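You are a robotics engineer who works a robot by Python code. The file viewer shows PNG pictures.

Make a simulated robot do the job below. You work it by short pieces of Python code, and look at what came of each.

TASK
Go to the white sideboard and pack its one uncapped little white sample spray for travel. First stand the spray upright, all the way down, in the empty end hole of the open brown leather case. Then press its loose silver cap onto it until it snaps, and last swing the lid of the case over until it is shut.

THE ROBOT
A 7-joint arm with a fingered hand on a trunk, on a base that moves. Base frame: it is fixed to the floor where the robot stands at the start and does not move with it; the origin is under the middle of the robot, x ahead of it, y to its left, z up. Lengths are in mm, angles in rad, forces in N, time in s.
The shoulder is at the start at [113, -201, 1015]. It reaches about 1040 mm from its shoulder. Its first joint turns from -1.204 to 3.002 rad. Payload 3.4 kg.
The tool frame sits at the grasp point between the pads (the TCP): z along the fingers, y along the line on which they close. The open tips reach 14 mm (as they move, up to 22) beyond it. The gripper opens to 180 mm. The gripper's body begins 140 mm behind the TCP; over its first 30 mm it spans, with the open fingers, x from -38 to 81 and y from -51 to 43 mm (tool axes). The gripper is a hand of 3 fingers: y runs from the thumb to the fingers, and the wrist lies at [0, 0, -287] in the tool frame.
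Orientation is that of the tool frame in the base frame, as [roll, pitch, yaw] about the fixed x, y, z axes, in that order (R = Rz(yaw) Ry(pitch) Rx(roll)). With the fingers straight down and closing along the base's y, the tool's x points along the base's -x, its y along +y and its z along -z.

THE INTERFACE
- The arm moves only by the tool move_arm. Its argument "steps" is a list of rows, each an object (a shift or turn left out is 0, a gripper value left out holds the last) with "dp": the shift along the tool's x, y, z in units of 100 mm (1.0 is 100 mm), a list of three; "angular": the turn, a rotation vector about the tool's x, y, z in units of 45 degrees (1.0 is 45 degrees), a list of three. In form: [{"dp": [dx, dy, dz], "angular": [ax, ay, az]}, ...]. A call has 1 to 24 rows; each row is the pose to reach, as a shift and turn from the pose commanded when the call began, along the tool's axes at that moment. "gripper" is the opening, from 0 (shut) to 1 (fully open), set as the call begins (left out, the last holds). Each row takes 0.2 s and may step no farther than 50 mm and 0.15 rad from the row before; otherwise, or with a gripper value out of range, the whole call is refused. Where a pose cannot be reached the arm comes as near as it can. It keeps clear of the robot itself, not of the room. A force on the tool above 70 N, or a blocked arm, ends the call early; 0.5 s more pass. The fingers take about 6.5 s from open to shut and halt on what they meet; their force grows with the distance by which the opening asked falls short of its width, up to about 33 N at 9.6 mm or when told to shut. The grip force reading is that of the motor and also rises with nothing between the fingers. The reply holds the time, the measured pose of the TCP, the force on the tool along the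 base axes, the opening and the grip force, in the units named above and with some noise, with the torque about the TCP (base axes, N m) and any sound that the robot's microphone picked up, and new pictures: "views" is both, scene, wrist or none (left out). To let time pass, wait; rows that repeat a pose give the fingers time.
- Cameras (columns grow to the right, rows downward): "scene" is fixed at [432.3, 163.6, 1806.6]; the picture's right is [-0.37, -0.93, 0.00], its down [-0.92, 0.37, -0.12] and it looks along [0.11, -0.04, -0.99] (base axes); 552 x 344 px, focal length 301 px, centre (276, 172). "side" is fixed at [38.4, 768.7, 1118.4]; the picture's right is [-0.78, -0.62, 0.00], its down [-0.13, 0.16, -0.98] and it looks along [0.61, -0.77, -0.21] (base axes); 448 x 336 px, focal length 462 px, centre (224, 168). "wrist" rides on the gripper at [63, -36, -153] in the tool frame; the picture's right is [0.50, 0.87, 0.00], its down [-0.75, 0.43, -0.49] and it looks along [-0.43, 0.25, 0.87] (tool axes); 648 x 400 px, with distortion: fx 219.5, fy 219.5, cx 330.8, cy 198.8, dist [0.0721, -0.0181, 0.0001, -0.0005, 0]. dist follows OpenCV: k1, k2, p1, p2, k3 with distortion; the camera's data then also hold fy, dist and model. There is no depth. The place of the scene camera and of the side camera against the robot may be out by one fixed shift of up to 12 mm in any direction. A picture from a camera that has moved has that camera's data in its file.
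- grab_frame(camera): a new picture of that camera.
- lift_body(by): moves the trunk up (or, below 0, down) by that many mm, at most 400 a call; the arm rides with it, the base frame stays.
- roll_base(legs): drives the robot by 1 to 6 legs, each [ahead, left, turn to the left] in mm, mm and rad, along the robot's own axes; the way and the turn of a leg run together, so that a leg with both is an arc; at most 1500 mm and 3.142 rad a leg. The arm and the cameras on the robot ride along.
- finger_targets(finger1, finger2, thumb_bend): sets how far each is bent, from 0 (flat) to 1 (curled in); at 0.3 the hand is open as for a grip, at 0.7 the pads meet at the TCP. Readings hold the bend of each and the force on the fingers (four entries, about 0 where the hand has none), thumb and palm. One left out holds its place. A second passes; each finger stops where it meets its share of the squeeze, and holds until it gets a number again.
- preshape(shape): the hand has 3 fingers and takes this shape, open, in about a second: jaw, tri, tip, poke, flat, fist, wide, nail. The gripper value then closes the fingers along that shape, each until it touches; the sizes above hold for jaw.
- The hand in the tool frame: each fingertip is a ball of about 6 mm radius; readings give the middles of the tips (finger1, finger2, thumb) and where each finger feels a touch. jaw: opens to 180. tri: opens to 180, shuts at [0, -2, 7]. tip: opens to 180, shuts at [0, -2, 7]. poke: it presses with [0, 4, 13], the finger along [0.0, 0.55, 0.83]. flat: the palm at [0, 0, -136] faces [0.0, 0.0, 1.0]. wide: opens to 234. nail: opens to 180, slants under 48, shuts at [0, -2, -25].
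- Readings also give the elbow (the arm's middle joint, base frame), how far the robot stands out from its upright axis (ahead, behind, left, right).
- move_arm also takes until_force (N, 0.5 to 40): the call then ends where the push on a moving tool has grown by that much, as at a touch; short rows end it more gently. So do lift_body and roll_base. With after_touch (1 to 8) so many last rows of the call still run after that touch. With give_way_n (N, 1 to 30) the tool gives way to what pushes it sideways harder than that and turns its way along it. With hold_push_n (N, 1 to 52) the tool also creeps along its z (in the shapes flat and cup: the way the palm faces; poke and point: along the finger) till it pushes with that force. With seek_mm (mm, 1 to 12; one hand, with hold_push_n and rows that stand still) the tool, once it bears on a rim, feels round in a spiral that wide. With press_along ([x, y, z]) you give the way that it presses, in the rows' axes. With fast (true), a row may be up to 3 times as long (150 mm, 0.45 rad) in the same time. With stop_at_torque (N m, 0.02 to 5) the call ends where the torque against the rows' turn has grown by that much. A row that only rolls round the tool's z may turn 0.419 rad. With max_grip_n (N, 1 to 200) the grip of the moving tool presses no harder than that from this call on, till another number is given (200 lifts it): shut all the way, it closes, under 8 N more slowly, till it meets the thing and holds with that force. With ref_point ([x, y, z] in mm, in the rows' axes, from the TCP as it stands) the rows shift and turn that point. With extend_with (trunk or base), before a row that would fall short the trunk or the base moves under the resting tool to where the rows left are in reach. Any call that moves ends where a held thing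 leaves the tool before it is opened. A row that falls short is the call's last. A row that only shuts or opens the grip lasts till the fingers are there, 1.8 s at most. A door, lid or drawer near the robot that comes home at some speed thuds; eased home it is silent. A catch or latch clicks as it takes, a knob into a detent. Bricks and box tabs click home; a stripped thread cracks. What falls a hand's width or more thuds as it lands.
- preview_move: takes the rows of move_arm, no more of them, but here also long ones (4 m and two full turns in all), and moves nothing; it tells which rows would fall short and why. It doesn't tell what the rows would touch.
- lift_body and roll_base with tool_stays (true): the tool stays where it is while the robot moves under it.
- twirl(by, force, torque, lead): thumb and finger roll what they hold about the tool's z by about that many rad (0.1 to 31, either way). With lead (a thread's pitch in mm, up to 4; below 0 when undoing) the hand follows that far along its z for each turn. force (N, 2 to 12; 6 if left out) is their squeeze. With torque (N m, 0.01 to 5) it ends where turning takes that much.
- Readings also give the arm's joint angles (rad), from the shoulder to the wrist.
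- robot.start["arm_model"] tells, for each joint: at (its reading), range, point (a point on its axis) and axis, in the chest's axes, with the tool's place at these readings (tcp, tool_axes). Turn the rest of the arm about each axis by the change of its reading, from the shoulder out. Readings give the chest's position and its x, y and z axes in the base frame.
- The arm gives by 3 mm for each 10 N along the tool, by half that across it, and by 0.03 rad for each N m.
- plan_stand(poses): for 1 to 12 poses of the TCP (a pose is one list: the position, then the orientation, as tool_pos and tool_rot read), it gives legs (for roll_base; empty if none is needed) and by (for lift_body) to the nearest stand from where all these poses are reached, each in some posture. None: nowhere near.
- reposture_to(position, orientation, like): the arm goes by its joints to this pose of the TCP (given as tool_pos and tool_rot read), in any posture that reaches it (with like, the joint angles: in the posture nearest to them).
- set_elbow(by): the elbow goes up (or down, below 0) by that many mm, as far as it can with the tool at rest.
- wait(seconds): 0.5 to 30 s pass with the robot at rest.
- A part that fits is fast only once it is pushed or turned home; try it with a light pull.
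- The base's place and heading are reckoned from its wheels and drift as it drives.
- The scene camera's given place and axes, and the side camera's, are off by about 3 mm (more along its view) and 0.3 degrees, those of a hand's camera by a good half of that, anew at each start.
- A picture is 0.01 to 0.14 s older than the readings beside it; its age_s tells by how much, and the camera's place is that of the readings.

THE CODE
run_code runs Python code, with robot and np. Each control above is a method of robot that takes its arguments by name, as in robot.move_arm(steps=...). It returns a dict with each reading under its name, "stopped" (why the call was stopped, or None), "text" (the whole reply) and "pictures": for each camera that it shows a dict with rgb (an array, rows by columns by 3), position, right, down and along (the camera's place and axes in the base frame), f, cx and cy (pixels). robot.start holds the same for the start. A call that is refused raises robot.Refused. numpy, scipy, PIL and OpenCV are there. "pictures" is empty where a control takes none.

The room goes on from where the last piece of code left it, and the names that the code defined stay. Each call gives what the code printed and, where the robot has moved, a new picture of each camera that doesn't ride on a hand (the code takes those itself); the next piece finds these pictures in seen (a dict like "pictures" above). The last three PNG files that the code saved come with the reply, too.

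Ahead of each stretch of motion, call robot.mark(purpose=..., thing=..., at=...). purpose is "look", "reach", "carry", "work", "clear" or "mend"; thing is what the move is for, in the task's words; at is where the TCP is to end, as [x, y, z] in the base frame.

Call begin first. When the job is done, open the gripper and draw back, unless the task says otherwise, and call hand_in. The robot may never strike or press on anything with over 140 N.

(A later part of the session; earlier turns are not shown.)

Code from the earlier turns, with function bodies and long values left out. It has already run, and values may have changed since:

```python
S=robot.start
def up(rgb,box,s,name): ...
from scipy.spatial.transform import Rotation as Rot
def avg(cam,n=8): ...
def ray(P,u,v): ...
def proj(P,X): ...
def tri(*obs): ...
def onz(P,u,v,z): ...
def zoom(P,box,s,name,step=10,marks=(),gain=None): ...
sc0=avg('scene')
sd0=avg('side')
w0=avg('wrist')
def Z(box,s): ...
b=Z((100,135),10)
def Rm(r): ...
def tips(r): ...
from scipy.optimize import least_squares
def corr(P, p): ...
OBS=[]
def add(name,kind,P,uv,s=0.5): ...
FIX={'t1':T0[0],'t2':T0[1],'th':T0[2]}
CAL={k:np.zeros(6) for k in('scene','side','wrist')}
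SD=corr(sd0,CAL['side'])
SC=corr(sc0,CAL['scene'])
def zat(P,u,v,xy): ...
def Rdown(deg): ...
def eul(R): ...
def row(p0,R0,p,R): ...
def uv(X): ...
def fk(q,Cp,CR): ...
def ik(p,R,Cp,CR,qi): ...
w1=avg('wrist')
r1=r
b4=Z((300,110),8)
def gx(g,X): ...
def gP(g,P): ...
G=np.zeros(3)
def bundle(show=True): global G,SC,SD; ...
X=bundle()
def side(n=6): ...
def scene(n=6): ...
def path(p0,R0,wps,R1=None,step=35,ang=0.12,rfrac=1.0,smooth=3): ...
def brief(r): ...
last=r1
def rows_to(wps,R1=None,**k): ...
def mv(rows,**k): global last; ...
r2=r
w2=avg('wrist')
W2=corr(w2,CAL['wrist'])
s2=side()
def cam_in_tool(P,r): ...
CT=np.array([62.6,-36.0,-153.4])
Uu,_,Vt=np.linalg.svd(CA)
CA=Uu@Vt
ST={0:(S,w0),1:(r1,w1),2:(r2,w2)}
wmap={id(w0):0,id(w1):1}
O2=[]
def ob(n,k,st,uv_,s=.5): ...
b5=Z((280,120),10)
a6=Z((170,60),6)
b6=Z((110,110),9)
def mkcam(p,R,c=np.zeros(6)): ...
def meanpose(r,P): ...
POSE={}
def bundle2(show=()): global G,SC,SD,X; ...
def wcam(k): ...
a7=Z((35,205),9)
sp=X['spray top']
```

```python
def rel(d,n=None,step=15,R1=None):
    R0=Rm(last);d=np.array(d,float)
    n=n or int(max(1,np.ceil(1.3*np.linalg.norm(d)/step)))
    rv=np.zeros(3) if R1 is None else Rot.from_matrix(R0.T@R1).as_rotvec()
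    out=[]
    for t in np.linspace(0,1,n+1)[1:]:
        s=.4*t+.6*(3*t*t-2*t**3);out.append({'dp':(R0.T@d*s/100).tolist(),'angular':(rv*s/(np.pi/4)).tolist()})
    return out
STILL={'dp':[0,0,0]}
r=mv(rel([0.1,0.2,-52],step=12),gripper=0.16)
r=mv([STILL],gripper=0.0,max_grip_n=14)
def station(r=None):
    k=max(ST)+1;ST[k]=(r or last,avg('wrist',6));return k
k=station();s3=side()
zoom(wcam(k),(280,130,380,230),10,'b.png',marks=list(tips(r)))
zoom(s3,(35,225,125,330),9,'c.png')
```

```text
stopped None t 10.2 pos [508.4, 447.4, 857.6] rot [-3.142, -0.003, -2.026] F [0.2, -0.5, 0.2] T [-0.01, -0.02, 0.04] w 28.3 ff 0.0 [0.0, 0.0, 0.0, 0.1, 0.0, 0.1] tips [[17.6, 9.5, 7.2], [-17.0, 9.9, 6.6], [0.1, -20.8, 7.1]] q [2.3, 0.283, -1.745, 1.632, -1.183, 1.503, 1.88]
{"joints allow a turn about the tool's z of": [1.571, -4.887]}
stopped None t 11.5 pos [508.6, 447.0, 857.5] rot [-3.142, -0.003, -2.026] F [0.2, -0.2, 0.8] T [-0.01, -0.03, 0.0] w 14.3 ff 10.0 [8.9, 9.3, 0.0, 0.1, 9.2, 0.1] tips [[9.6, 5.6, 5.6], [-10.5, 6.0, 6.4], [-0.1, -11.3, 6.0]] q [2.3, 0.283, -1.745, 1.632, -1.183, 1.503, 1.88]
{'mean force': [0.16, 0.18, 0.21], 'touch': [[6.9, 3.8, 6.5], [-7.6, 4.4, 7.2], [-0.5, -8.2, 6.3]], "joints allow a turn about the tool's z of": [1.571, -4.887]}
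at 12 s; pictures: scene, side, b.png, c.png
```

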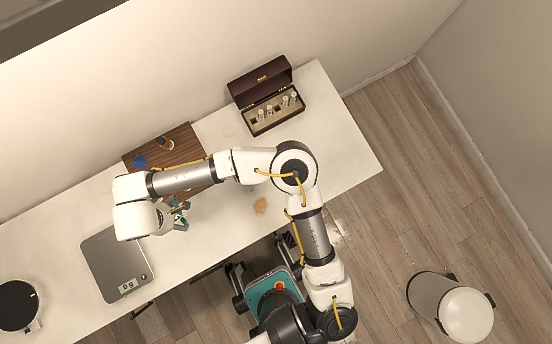

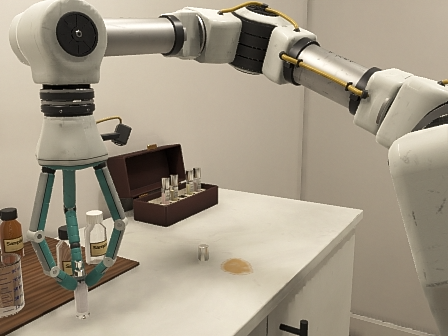

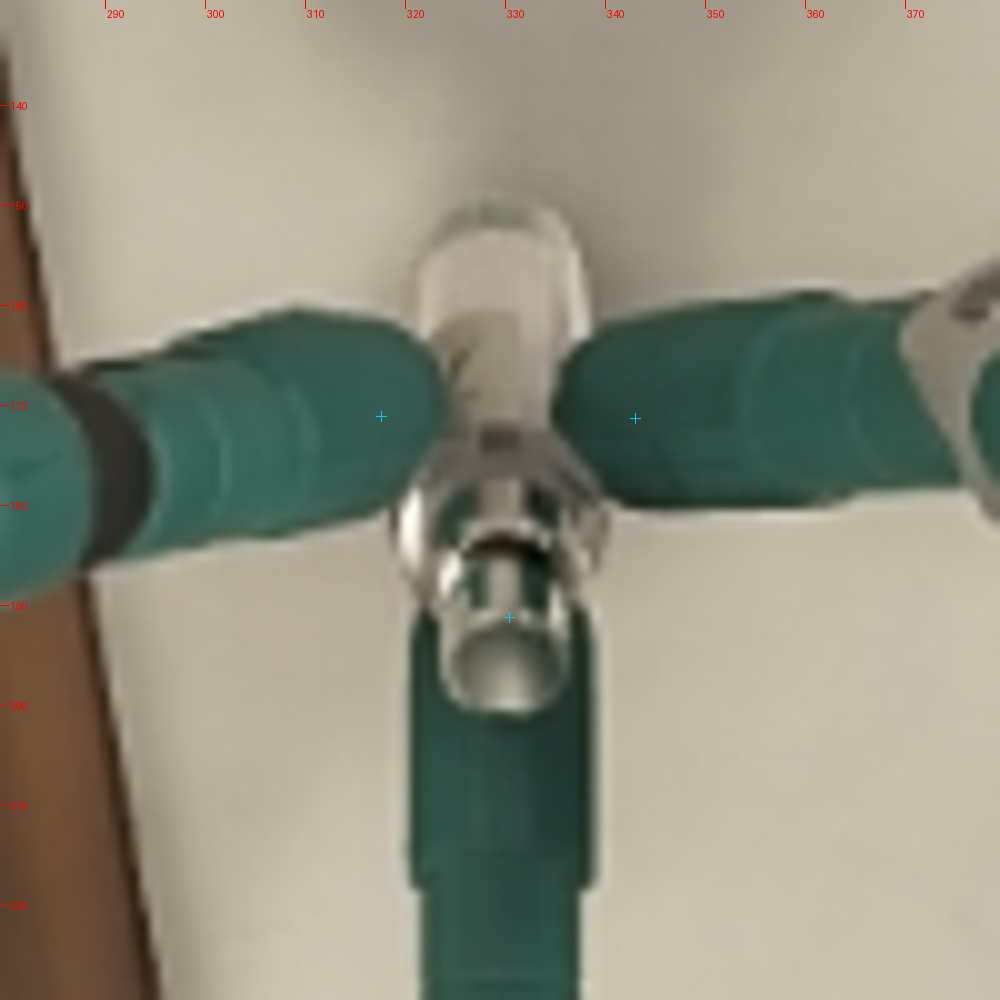

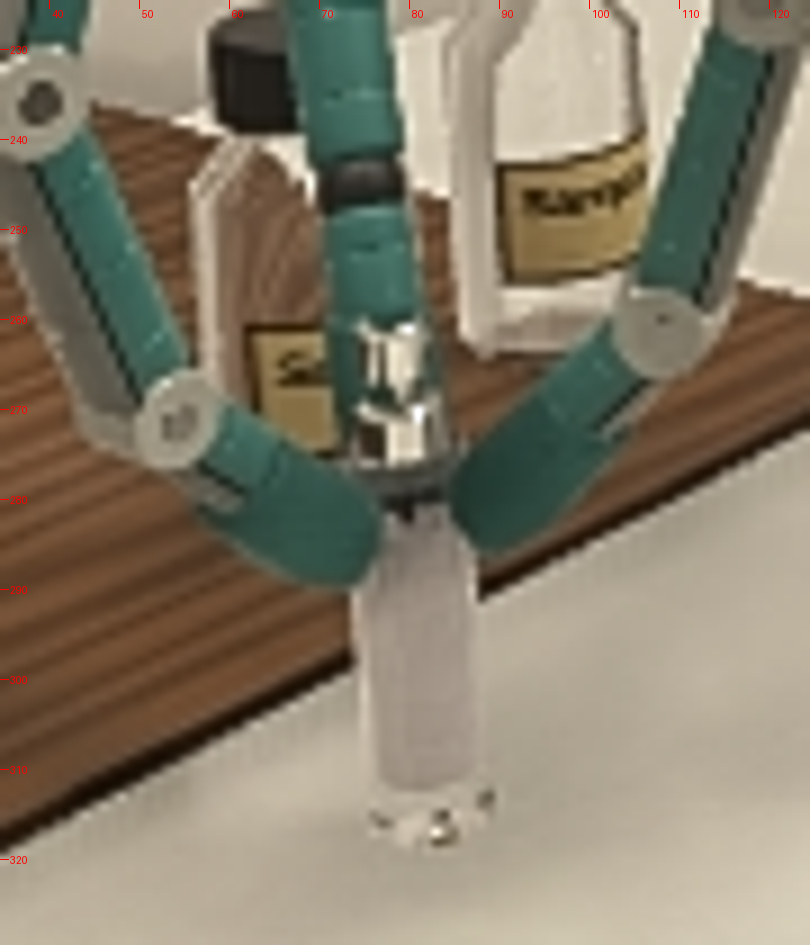

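```python
zoom(s3,(10,150,150,300),7,'a.png')
def knuckle(P,u,v,pose,ang,off):
    # point on the finger's side face: plane through the tool axis at angle ang (tool frame), offset by off toward the camera
    p,R=pose;e=R@np.array([np.cos(ang),np.sin(ang),0]);n=np.cross(R[:,2],e);o,d=ray(P,u,v)
    n=n*np.sign(n@(o-p));t=(off-(o-p)@n)/(d@n);Q=o+t*d-p;return np.array([Q@e,Q@R[:,2]])
po3=meanpose(*ST[3]);c7=Z((35,225),9);c2_=Z((0,60),4)
print(po3[0])
print('closed f2 k1',knuckle(SD,*c7(38,100),po3,np.radians(150),8),'k2',knuckle(SD,*c7(177,422),po3,np.radians(150),7),'f1 k2',knuckle(SD,*c7(657,332),po3,np.radians(30),7))
print('40 f2 k1',knuckle(SD,*c2_(113,518),POSE[2],np.radians(150),8),'f1 k1',knuckle(SD,*c2_(492,479),POSE[2],np.radians(30),8),'f1 outer',knuckle(SD,*c2_(516,479),POSE[2],np.radians(30),8),knuckle(SD,*c2_(529,470),POSE[2],np.radians(30),-8))
d=X['FL bottom']-X['FR bottom'];th=np.arctan2(-d[0],d[1]);print(np.degrees(th))
U=np.array([np.cos(th),np.sin(th),0]);V=np.array([-np.sin(th),np.cos(th),0])
for n in ['hole1','hole4','cap2','cap3','cap5','cap6','FL top','BL top','lid rimL','lid rimR','lid topL','lid topR','clasp','tab BR','tray BR']: print(n,uv(X[n]-[*X['hole1'][:2],0]))
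```

```text
[508.84 447.62 857.76]
closed f2 k1 [ 56.19 -72.03] k2 [ 40.17 -23.23] f1 k2 [ 38.76 -23.4 ]
40 f2 k1 [ 63.19 -73.72] f1 k1 [ 63.7  -73.48] f1 outer [ 70.8  -73.57] [ 70.29 -72.51]
7.095471533375135
hole1 [  0.     0.   833.67]
hole4 [ -0.2  -88.48 833.2 ]
cap2 [  0.09 -29.81 887.97]
cap3 [ -0.15 -59.43 888.31]
cap5 [   0.72 -117.97  886.69]
cap6 [   0.39 -146.89  887.12]
FL top [-42.06  24.18 846.3 ]
BL top [ 42.9   24.16 846.67]
lid rimL [ 63.96  24.68 934.35]
lid rimR [  62.38 -171.66  935.11]
lid topL [112.87  23.89 927.52]
lid topR [ 112.69 -171.44  927.08]
clasp [ 70.08 -74.35 946.52]
tab BR [  98.9  -301.31  801.23]
tray BR [117.28 190.66 804.45]
at 12 s; pictures: a.png
```

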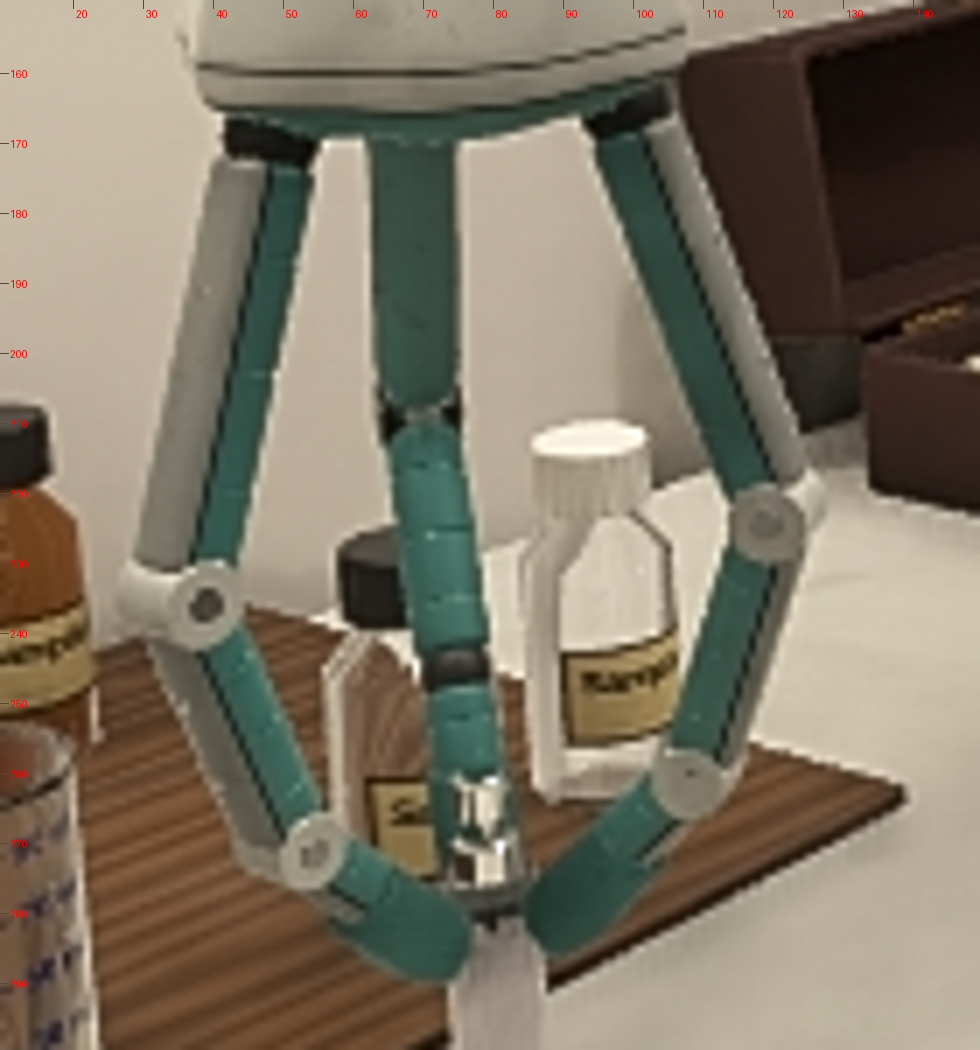

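```python
YAW=56;H=X['hole1'].copy()
robot.mark(purpose='carry',thing='white sample spray to the empty end hole of the case',at=[714,119,863])
p=np.array(last['tool_pos'])
rows=rows_to([[p[0],p[1],985],[H[0]-15,H[1]+15,1000],[H[0],H[1],958]],Rdown(YAW),step=24)
print(len(rows),robot.preview_move(steps=rows)['text'])
r=mv(rows)
k=station();s4=side()
zoom(wcam(k),(0,0,648,400),2,'a.png',step=50,marks=list(X.values()))
zoom(wcam(k),(275,70,385,210),8,'b.png',marks=list(X.values()))
zoom(s4,(95,95,225,230),8,'c.png',marks=[H,[H[0],H[1],900]])
```

```text
24 every row is in reach
fingertips at the last pose, as now bent (base frame): [[704.0, 114.0, 953.0], [716.0, 131.0, 952.0], [724.0, 112.0, 953.0]]
stopped None t 16.9 pos [715.7, 116.8, 958.2] rot [3.141, 0.003, -2.163] F [-0.4, -0.5, -0.7] T [-0.04, 0.0, 0.01] w 14.2 ff 10.1 [8.9, 9.2, 0.1, 0.1, 9.1, 0.0] tips [[9.6, 5.6, 5.6], [-10.5, 6.0, 6.4], [-0.1, -11.3, 6.0]] q [2.381, 0.752, -1.785, 1.152, -1.302, 1.826, 1.112]
{'touch': [[6.6, 3.8, 5.9], [-7.5, 4.3, 7.0], [-0.5, -8.4, 7.6]], "joints allow a turn about the tool's z of": [1.92, -4.014]}
at 17 s; pictures: scene, side, a.png, b.png, c.png
```

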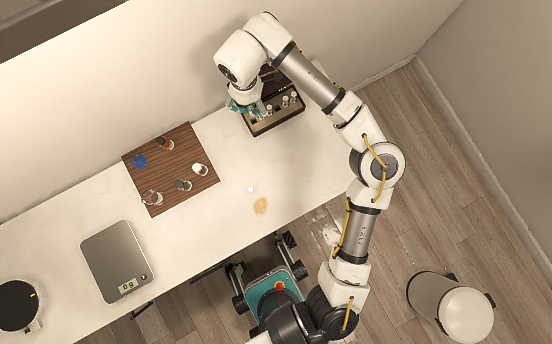

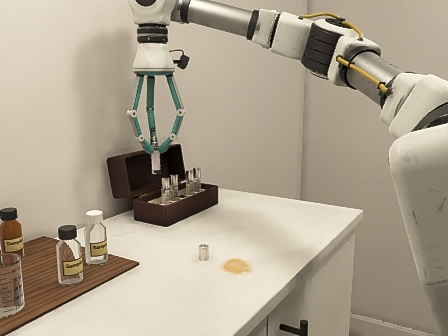

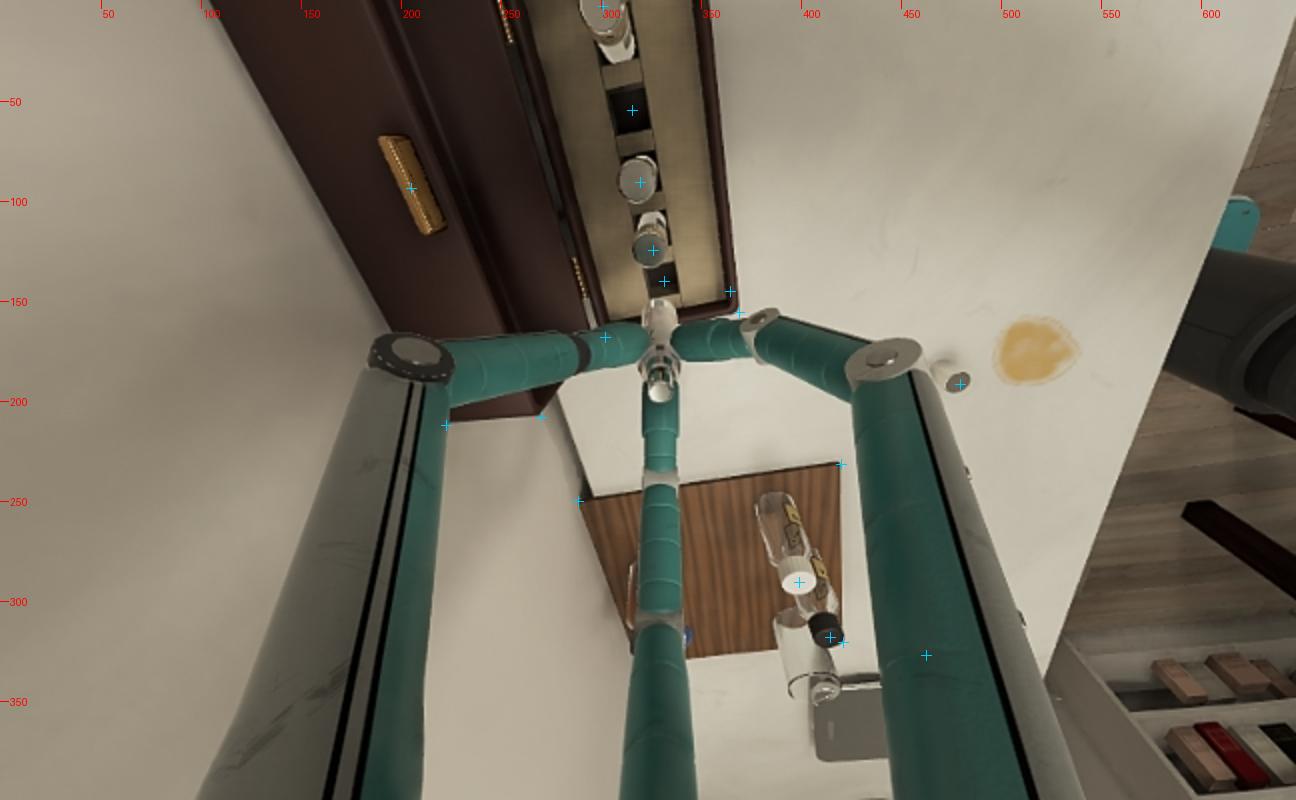

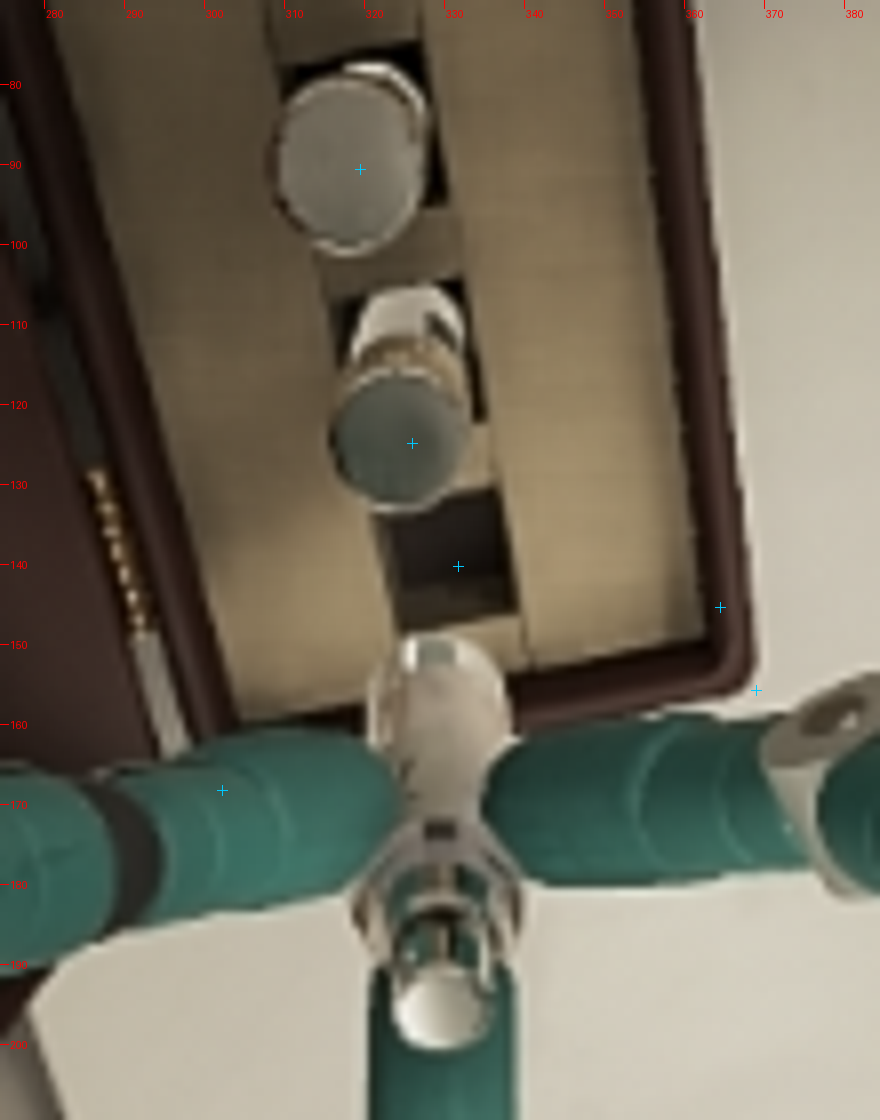

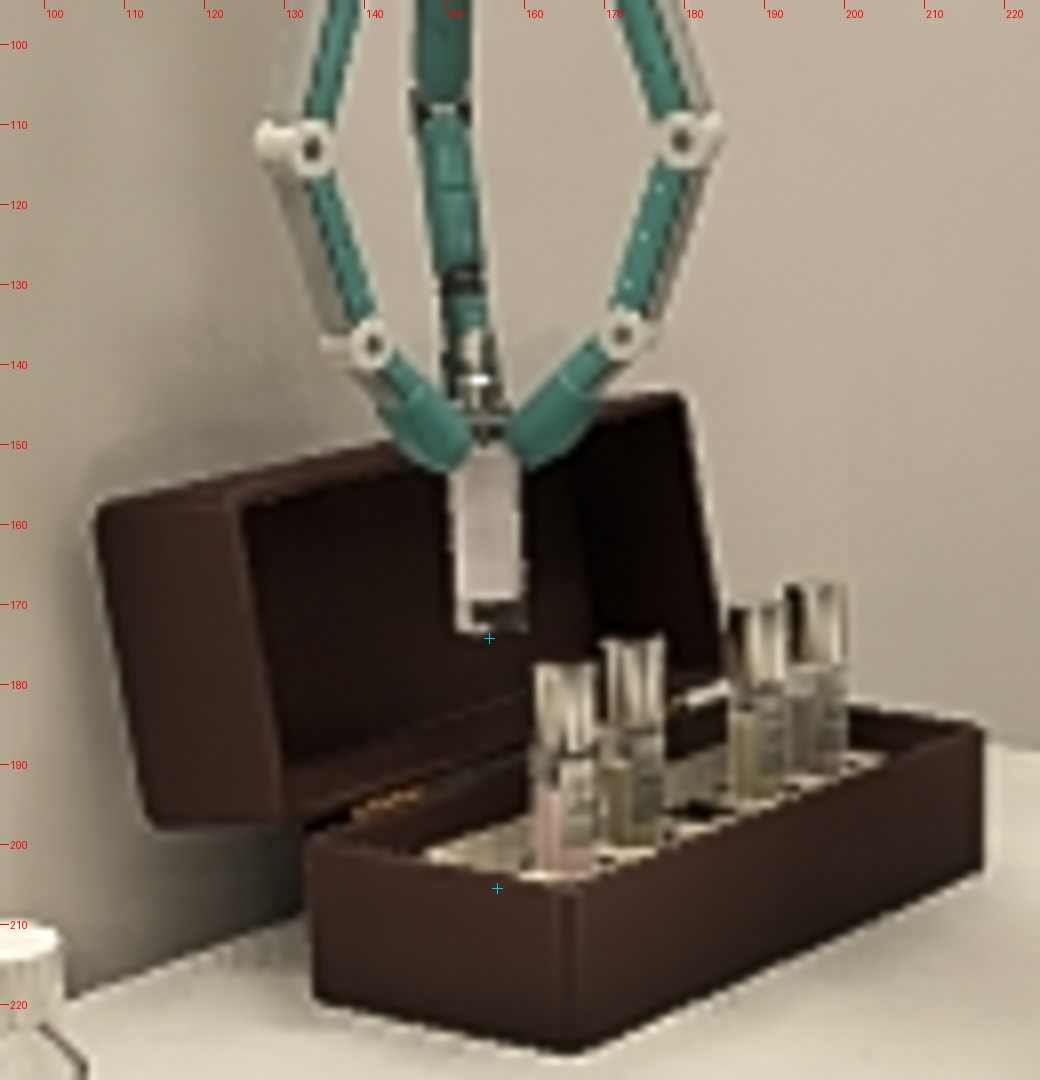

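```python
b8=Z((275,70),8);c8=Z((95,95),8);a8=Z((0,0),2)
W=wcam(4)
cs=np.array([onz(W,*b8(*q),833.6) for q in[(369,511),(498,486),(519,612),(396,634)]])
print(cs,np.linalg.norm(cs-np.roll(cs,1,0),axis=1))
ob('hole1','wrist',4,proj(W,cs.mean(0)),.3)
ob('cap2','wrist',4,b8(396,440),.4);ob('cap3','wrist',4,b8(346,166),.5);ob('hole4','wrist',4,a8(629.5,110),.7)
ob('cap top','wrist',4,a8(958,382),.6);ob('tray FR','wrist',4,a8(841,463),.7);ob('tray BR','wrist',4,a8(578,501),.7);ob('wb','wrist',4,a8(798,582),.8);ob('bb','wrist',4,a8(829,637),.8)
ob('@top','wrist',4,b8(441,1008),.4);ob('@top','side',4,c8(479,330),.5)
ob('@bot','side',4,c8(492,627),.4)
# foot: silhouette edge toward the camera at y=632, half width ~8.1px
ob('@bot','wrist',4,b8(437,632+64),.5)
bundle2(['@top','@bot','hole1','cap2','cap top'])
p,R=POSE[4];bot=p+R@X['@bot'];top=p+R@X['@top'];print('bot',bot,'top',top,'need',X['hole1']-bot)
W=wcam(4)
ring=lambda c,r,n=16:[c+r*np.array([np.cos(t),np.sin(t),0]) for t in np.linspace(0,2*np.pi,n,endpoint=False)]
zoom(W,(305,125,355,205),14,'a.png',marks=ring(bot,8.4)+[X['hole1']+U*i*9.6+V*j*9.6 for i in(-1,1) for j in(-1,1)])
zoom(W,(130,40,310,220),6,'b.png')
```

```text
[[727.11 109.78 833.6 ]
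 [707.15 107.46 833.6 ]
 [704.92 126.94 833.6 ]
 [724.64 129.08 833.6 ]] [19.47 20.09 19.61 19.83]
wrist [ 0.41 -0.12  1.93] [-0.16 -0.01  0.11]
station 3 [508.84 447.62 857.76] tilt [-0.0027, -0.0027]
station 4 [715.46 117.33 958.03] tilt [0.001, 0.0029]
@bot [ 0.21 -1.36 56.06] [0.62 0.65 1.21]
@top [ -0.67   0.02 -20.64] [0.69 0.58 1.22]
cap top [509.6  210.57 823.93] [0.81 0.79 0.94]
cap2 [719.42  89.24 887.24] [0.76 0.75 1.13]
hole1 [715.75 118.82 832.3 ] [0.79 0.79 1.57]
rms 0.40519995877325826 [(('tip1', 'side', 1), [1.9, 0.6])]
bot [716.52 116.55 901.97] top [715.79 117.83 978.68] need [ -0.77   2.27 -69.67]
at 17 s; pictures: a.png, b.png
```

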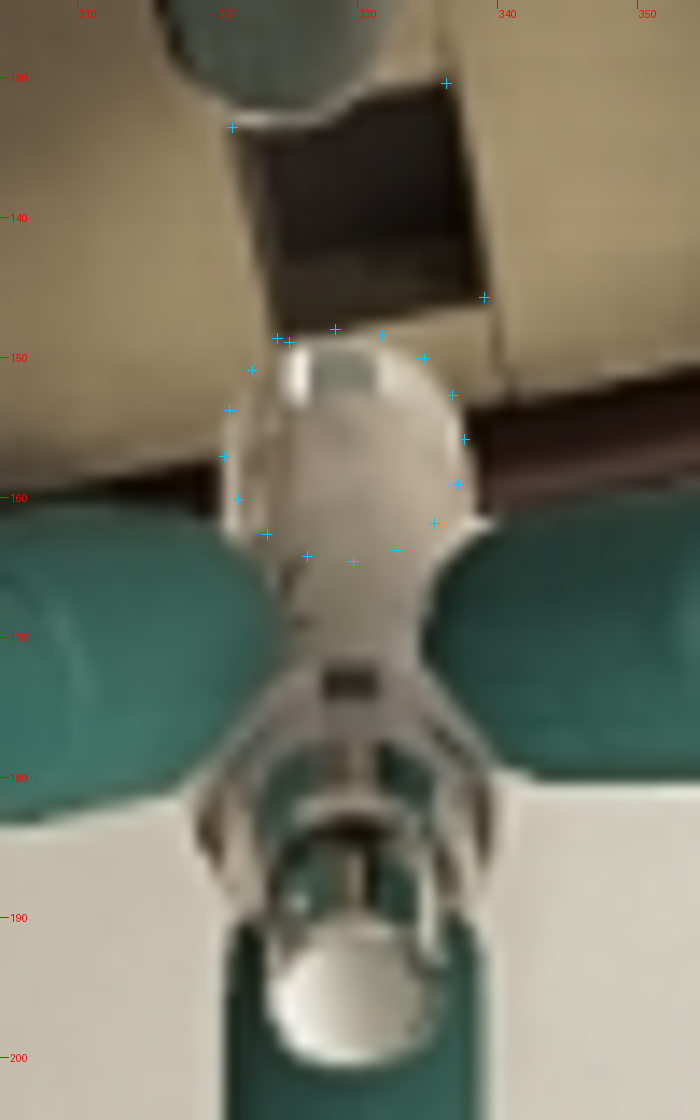

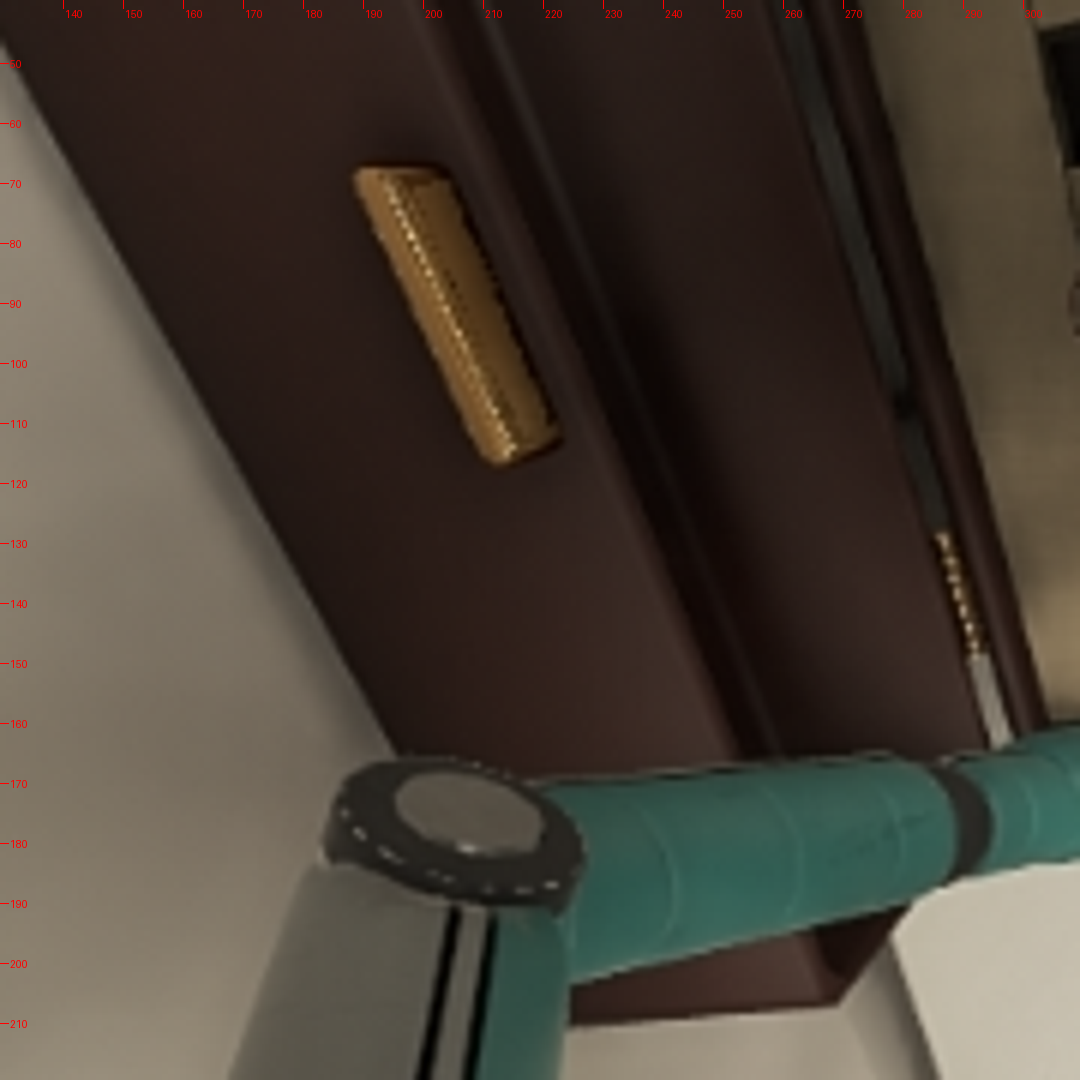

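```python
r=mv(rel([-0.3,1.7,-64],step=14))
k=station();s5=side();W=wcam(k)
p,R=meanpose(*ST[k]);bot=p+R@X['@bot'];print(p,bot)
zoom(W,(300,115,360,205),13,'a.png',marks=ring(bot,8.4)+[X['cap2']]+[X['hole1']+U*i*9.9+V*j*9.9 for i in(-1,1) for j in(-1,1)])
zoom(s5,(95,115,225,230),8,'c.png')
```

```text
stopped None t 18.5 pos [714.8, 119.6, 894.3] rot [3.141, 0.001, -2.163] F [-0.3, -0.2, -0.2] T [0.0, -0.04, 0.02] w 14.2 ff 10.0 [8.8, 9.4, 0.0, 0.0, 9.2, 0.0] tips [[9.6, 5.6, 5.6], [-10.5, 6.0, 6.4], [-0.1, -11.3, 6.0]] q [2.304, 0.798, -1.815, 1.251, -1.323, 1.714, 1.154]
{'touch': [[5.6, 4.1, 5.9], [-8.0, 4.3, 6.9], [-0.2, -7.5, 6.8]], "joints allow a turn about the tool's z of": [1.92, -4.014]}
[714.65 119.57 893.82] [715.66 118.67 837.77]
at 19 s; pictures: scene, side, a.png, c.png
```

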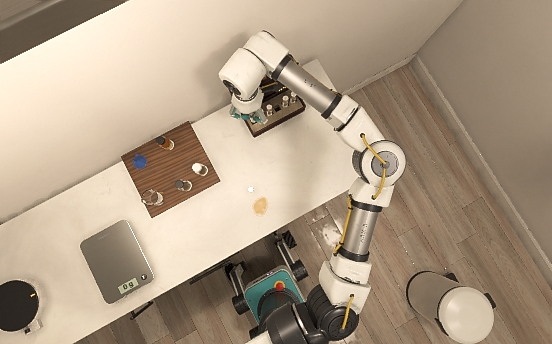

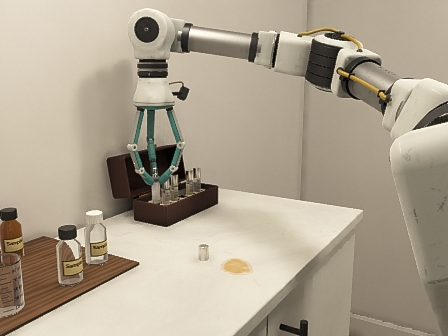

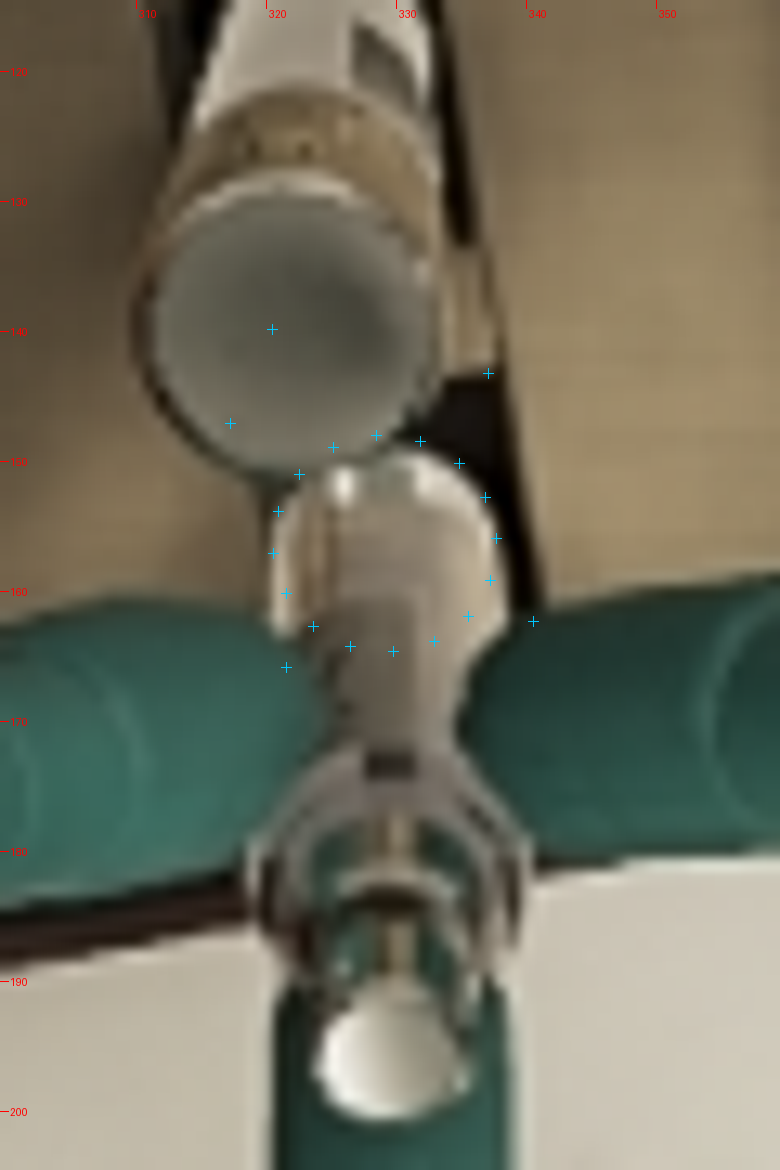

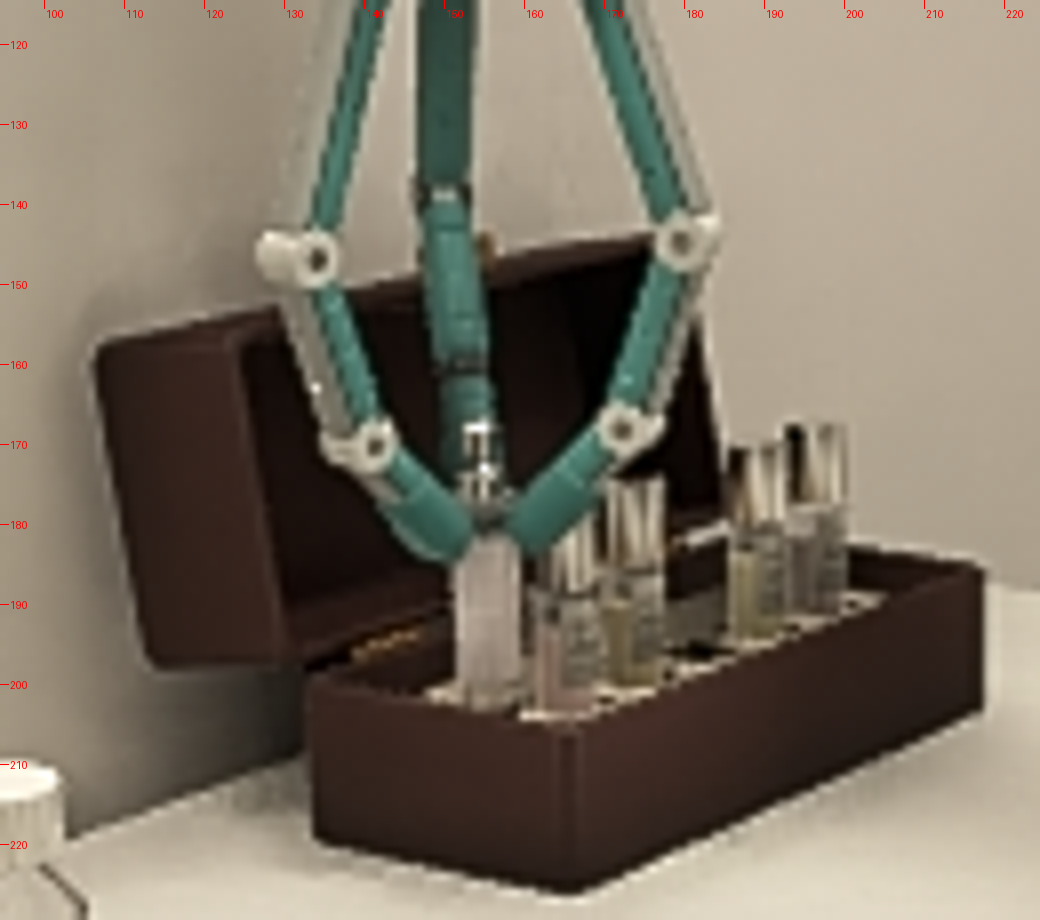

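```python
R0=Rm(last)
def lin(ds):
    R0=Rm(last);return [{'dp':(R0.T@np.array(d,float)/100).tolist()} for d in ds]
r=mv(lin([[0,0,-z] for z in (4,8,13,18,22,26,28.5,30.5,32,33.2,34.4,35.6,36.8)]),until_force=3)
k=station();s6=side();W=wcam(k)
p,R=meanpose(*ST[k]);print(p)
zoom(W,(290,115,370,215),11,'a.png')
zoom(s6,(95,125,225,230),8,'c.png')
```

```text
stopped stopped in row 12: the force on the tool changed by as much as was asked; the commanded pose now lies on the row's line, as far along as the tool got t 21.5 pos [713.6, 119.9, 862.1] rot [3.141, 0.003, -2.163] F [0.1, -1.1, 1.5] T [-0.03, -0.02, 0.01] w 14.3 ff 12.8 [11.5, 12.2, 0.0, 0.1, 11.8, 0.1] tips [[9.7, 5.0, 6.3], [-9.9, 5.8, 6.0], [-0.1, -11.3, 6.0]] q [2.26, 0.815, -1.817, 1.288, -1.342, 1.665, 1.169]
{'touch': [[6.1, 4.0, 5.4], [-8.6, 4.0, 6.3], [0.4, -8.4, 5.9]], "joints allow a turn about the tool's z of": [1.92, -4.189], 'stopped in row 12': "the force on the tool changed by as much as was asked; the commanded pose now lies on the row's line, as far along as the tool got"}
[714.03 120.49 862.64]
at 21 s; pictures: scene, side, a.png, c.png
```

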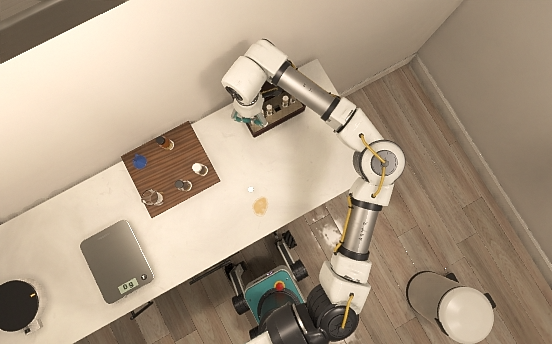

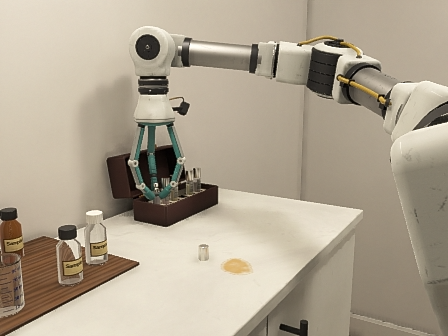

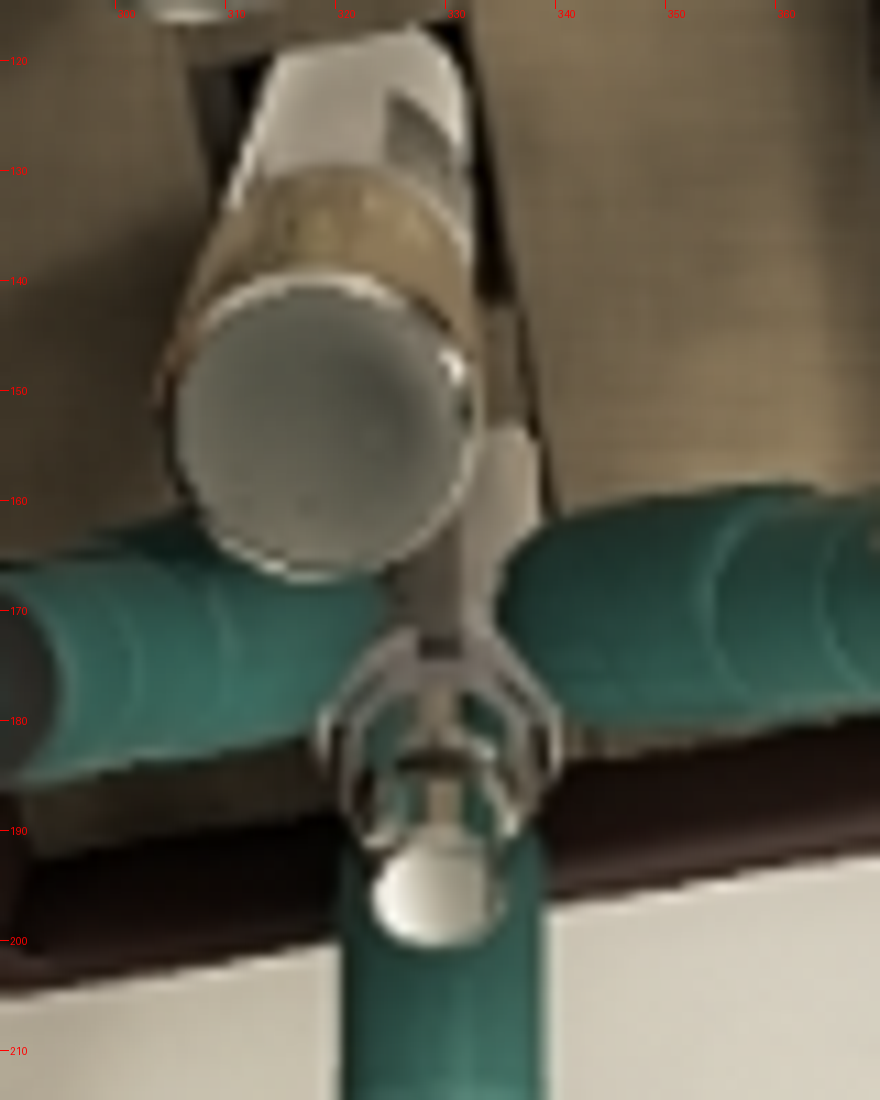

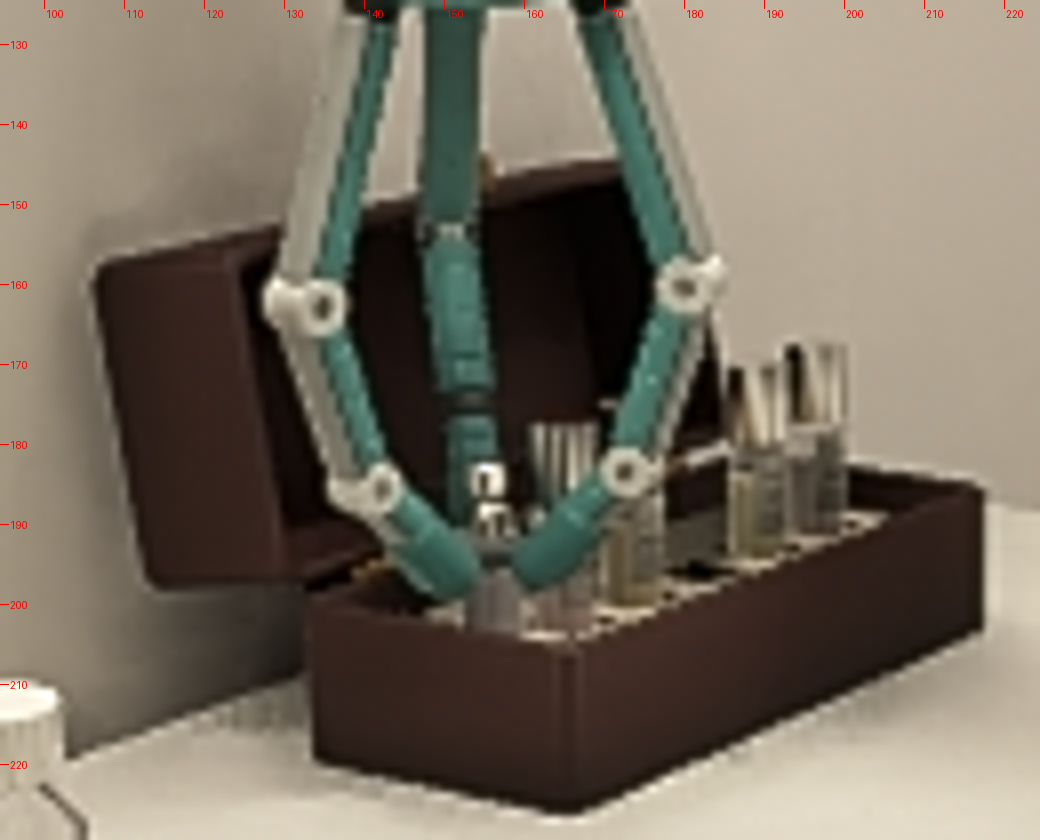

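```python
a9=Z((290,115),11);a10=Z((300,115),13)
ob('cap2','wrist',5,a10(284,330),.5);ob('cap2','wrist',6,a9(320,428),.5)
robot.mark(purpose='clear',thing='white sample spray',at=[714,120,915])
r=mv([STILL],gripper=0.145)
assert r['width']>22
CP=X['cap top'].copy()
robot.mark(purpose='reach',thing='loose silver cap',at=[510,211,821])
p=np.array(last['tool_pos'])
rows=rows_to([[p[0],p[1],905],[p[0]-3,p[1]+1,945],[CP[0],CP[1],915],[CP[0],CP[1],852]],Rdown(YAW),step=22)
print(len(rows))
r=mv(rows,gripper=0.18)
k=station();s7=side();W=wcam(k)
zoom(W,(290,125,370,215),11,'a.png',marks=[CP]+ring(CP,8.6))
zoom(s7,(170,205,240,275),14,'b.png',marks=[CP])
zoom(s7,(125,155,225,230),12,'c.png')
```

```text
stopped None t 22.9 pos [714.2, 121.4, 862.9] rot [3.141, 0.003, -2.163] F [0.4, -0.6, 1.0] T [0.01, -0.02, -0.02] w 27.4 ff 0.0 [0.0, 0.0, 0.0, 0.0, 0.1, 0.0] tips [[16.3, 8.7, 6.4], [-16.8, 9.5, 6.5], [-0.2, -18.8, 7.2]] q [2.258, 0.813, -1.817, 1.288, -1.342, 1.665, 1.171]
{'mean force': [0.38, 0.02, 0.81], "joints allow a turn about the tool's z of": [1.92, -4.189]}
20
stopped None t 27.4 pos [509.6, 208.0, 853.5] rot [3.141, 0.003, -2.163] F [-0.7, 0.0, -0.2] T [0.03, 0.02, -0.02] w 33.4 ff 0.0 [0.0, 0.0, 0.0, 0.0, 0.0, 0.0] tips [[19.0, 10.4, 7.1], [-20.1, 10.5, 7.0], [0.0, -21.8, 6.4]] q [2.321, 0.916, -1.761, 1.993, -1.274, 1.609, 1.773]
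{"joints allow a turn about the tool's z of": [1.222, -4.712]}
at 27 s; pictures: scene, side, a.png, b.png, c.png
```

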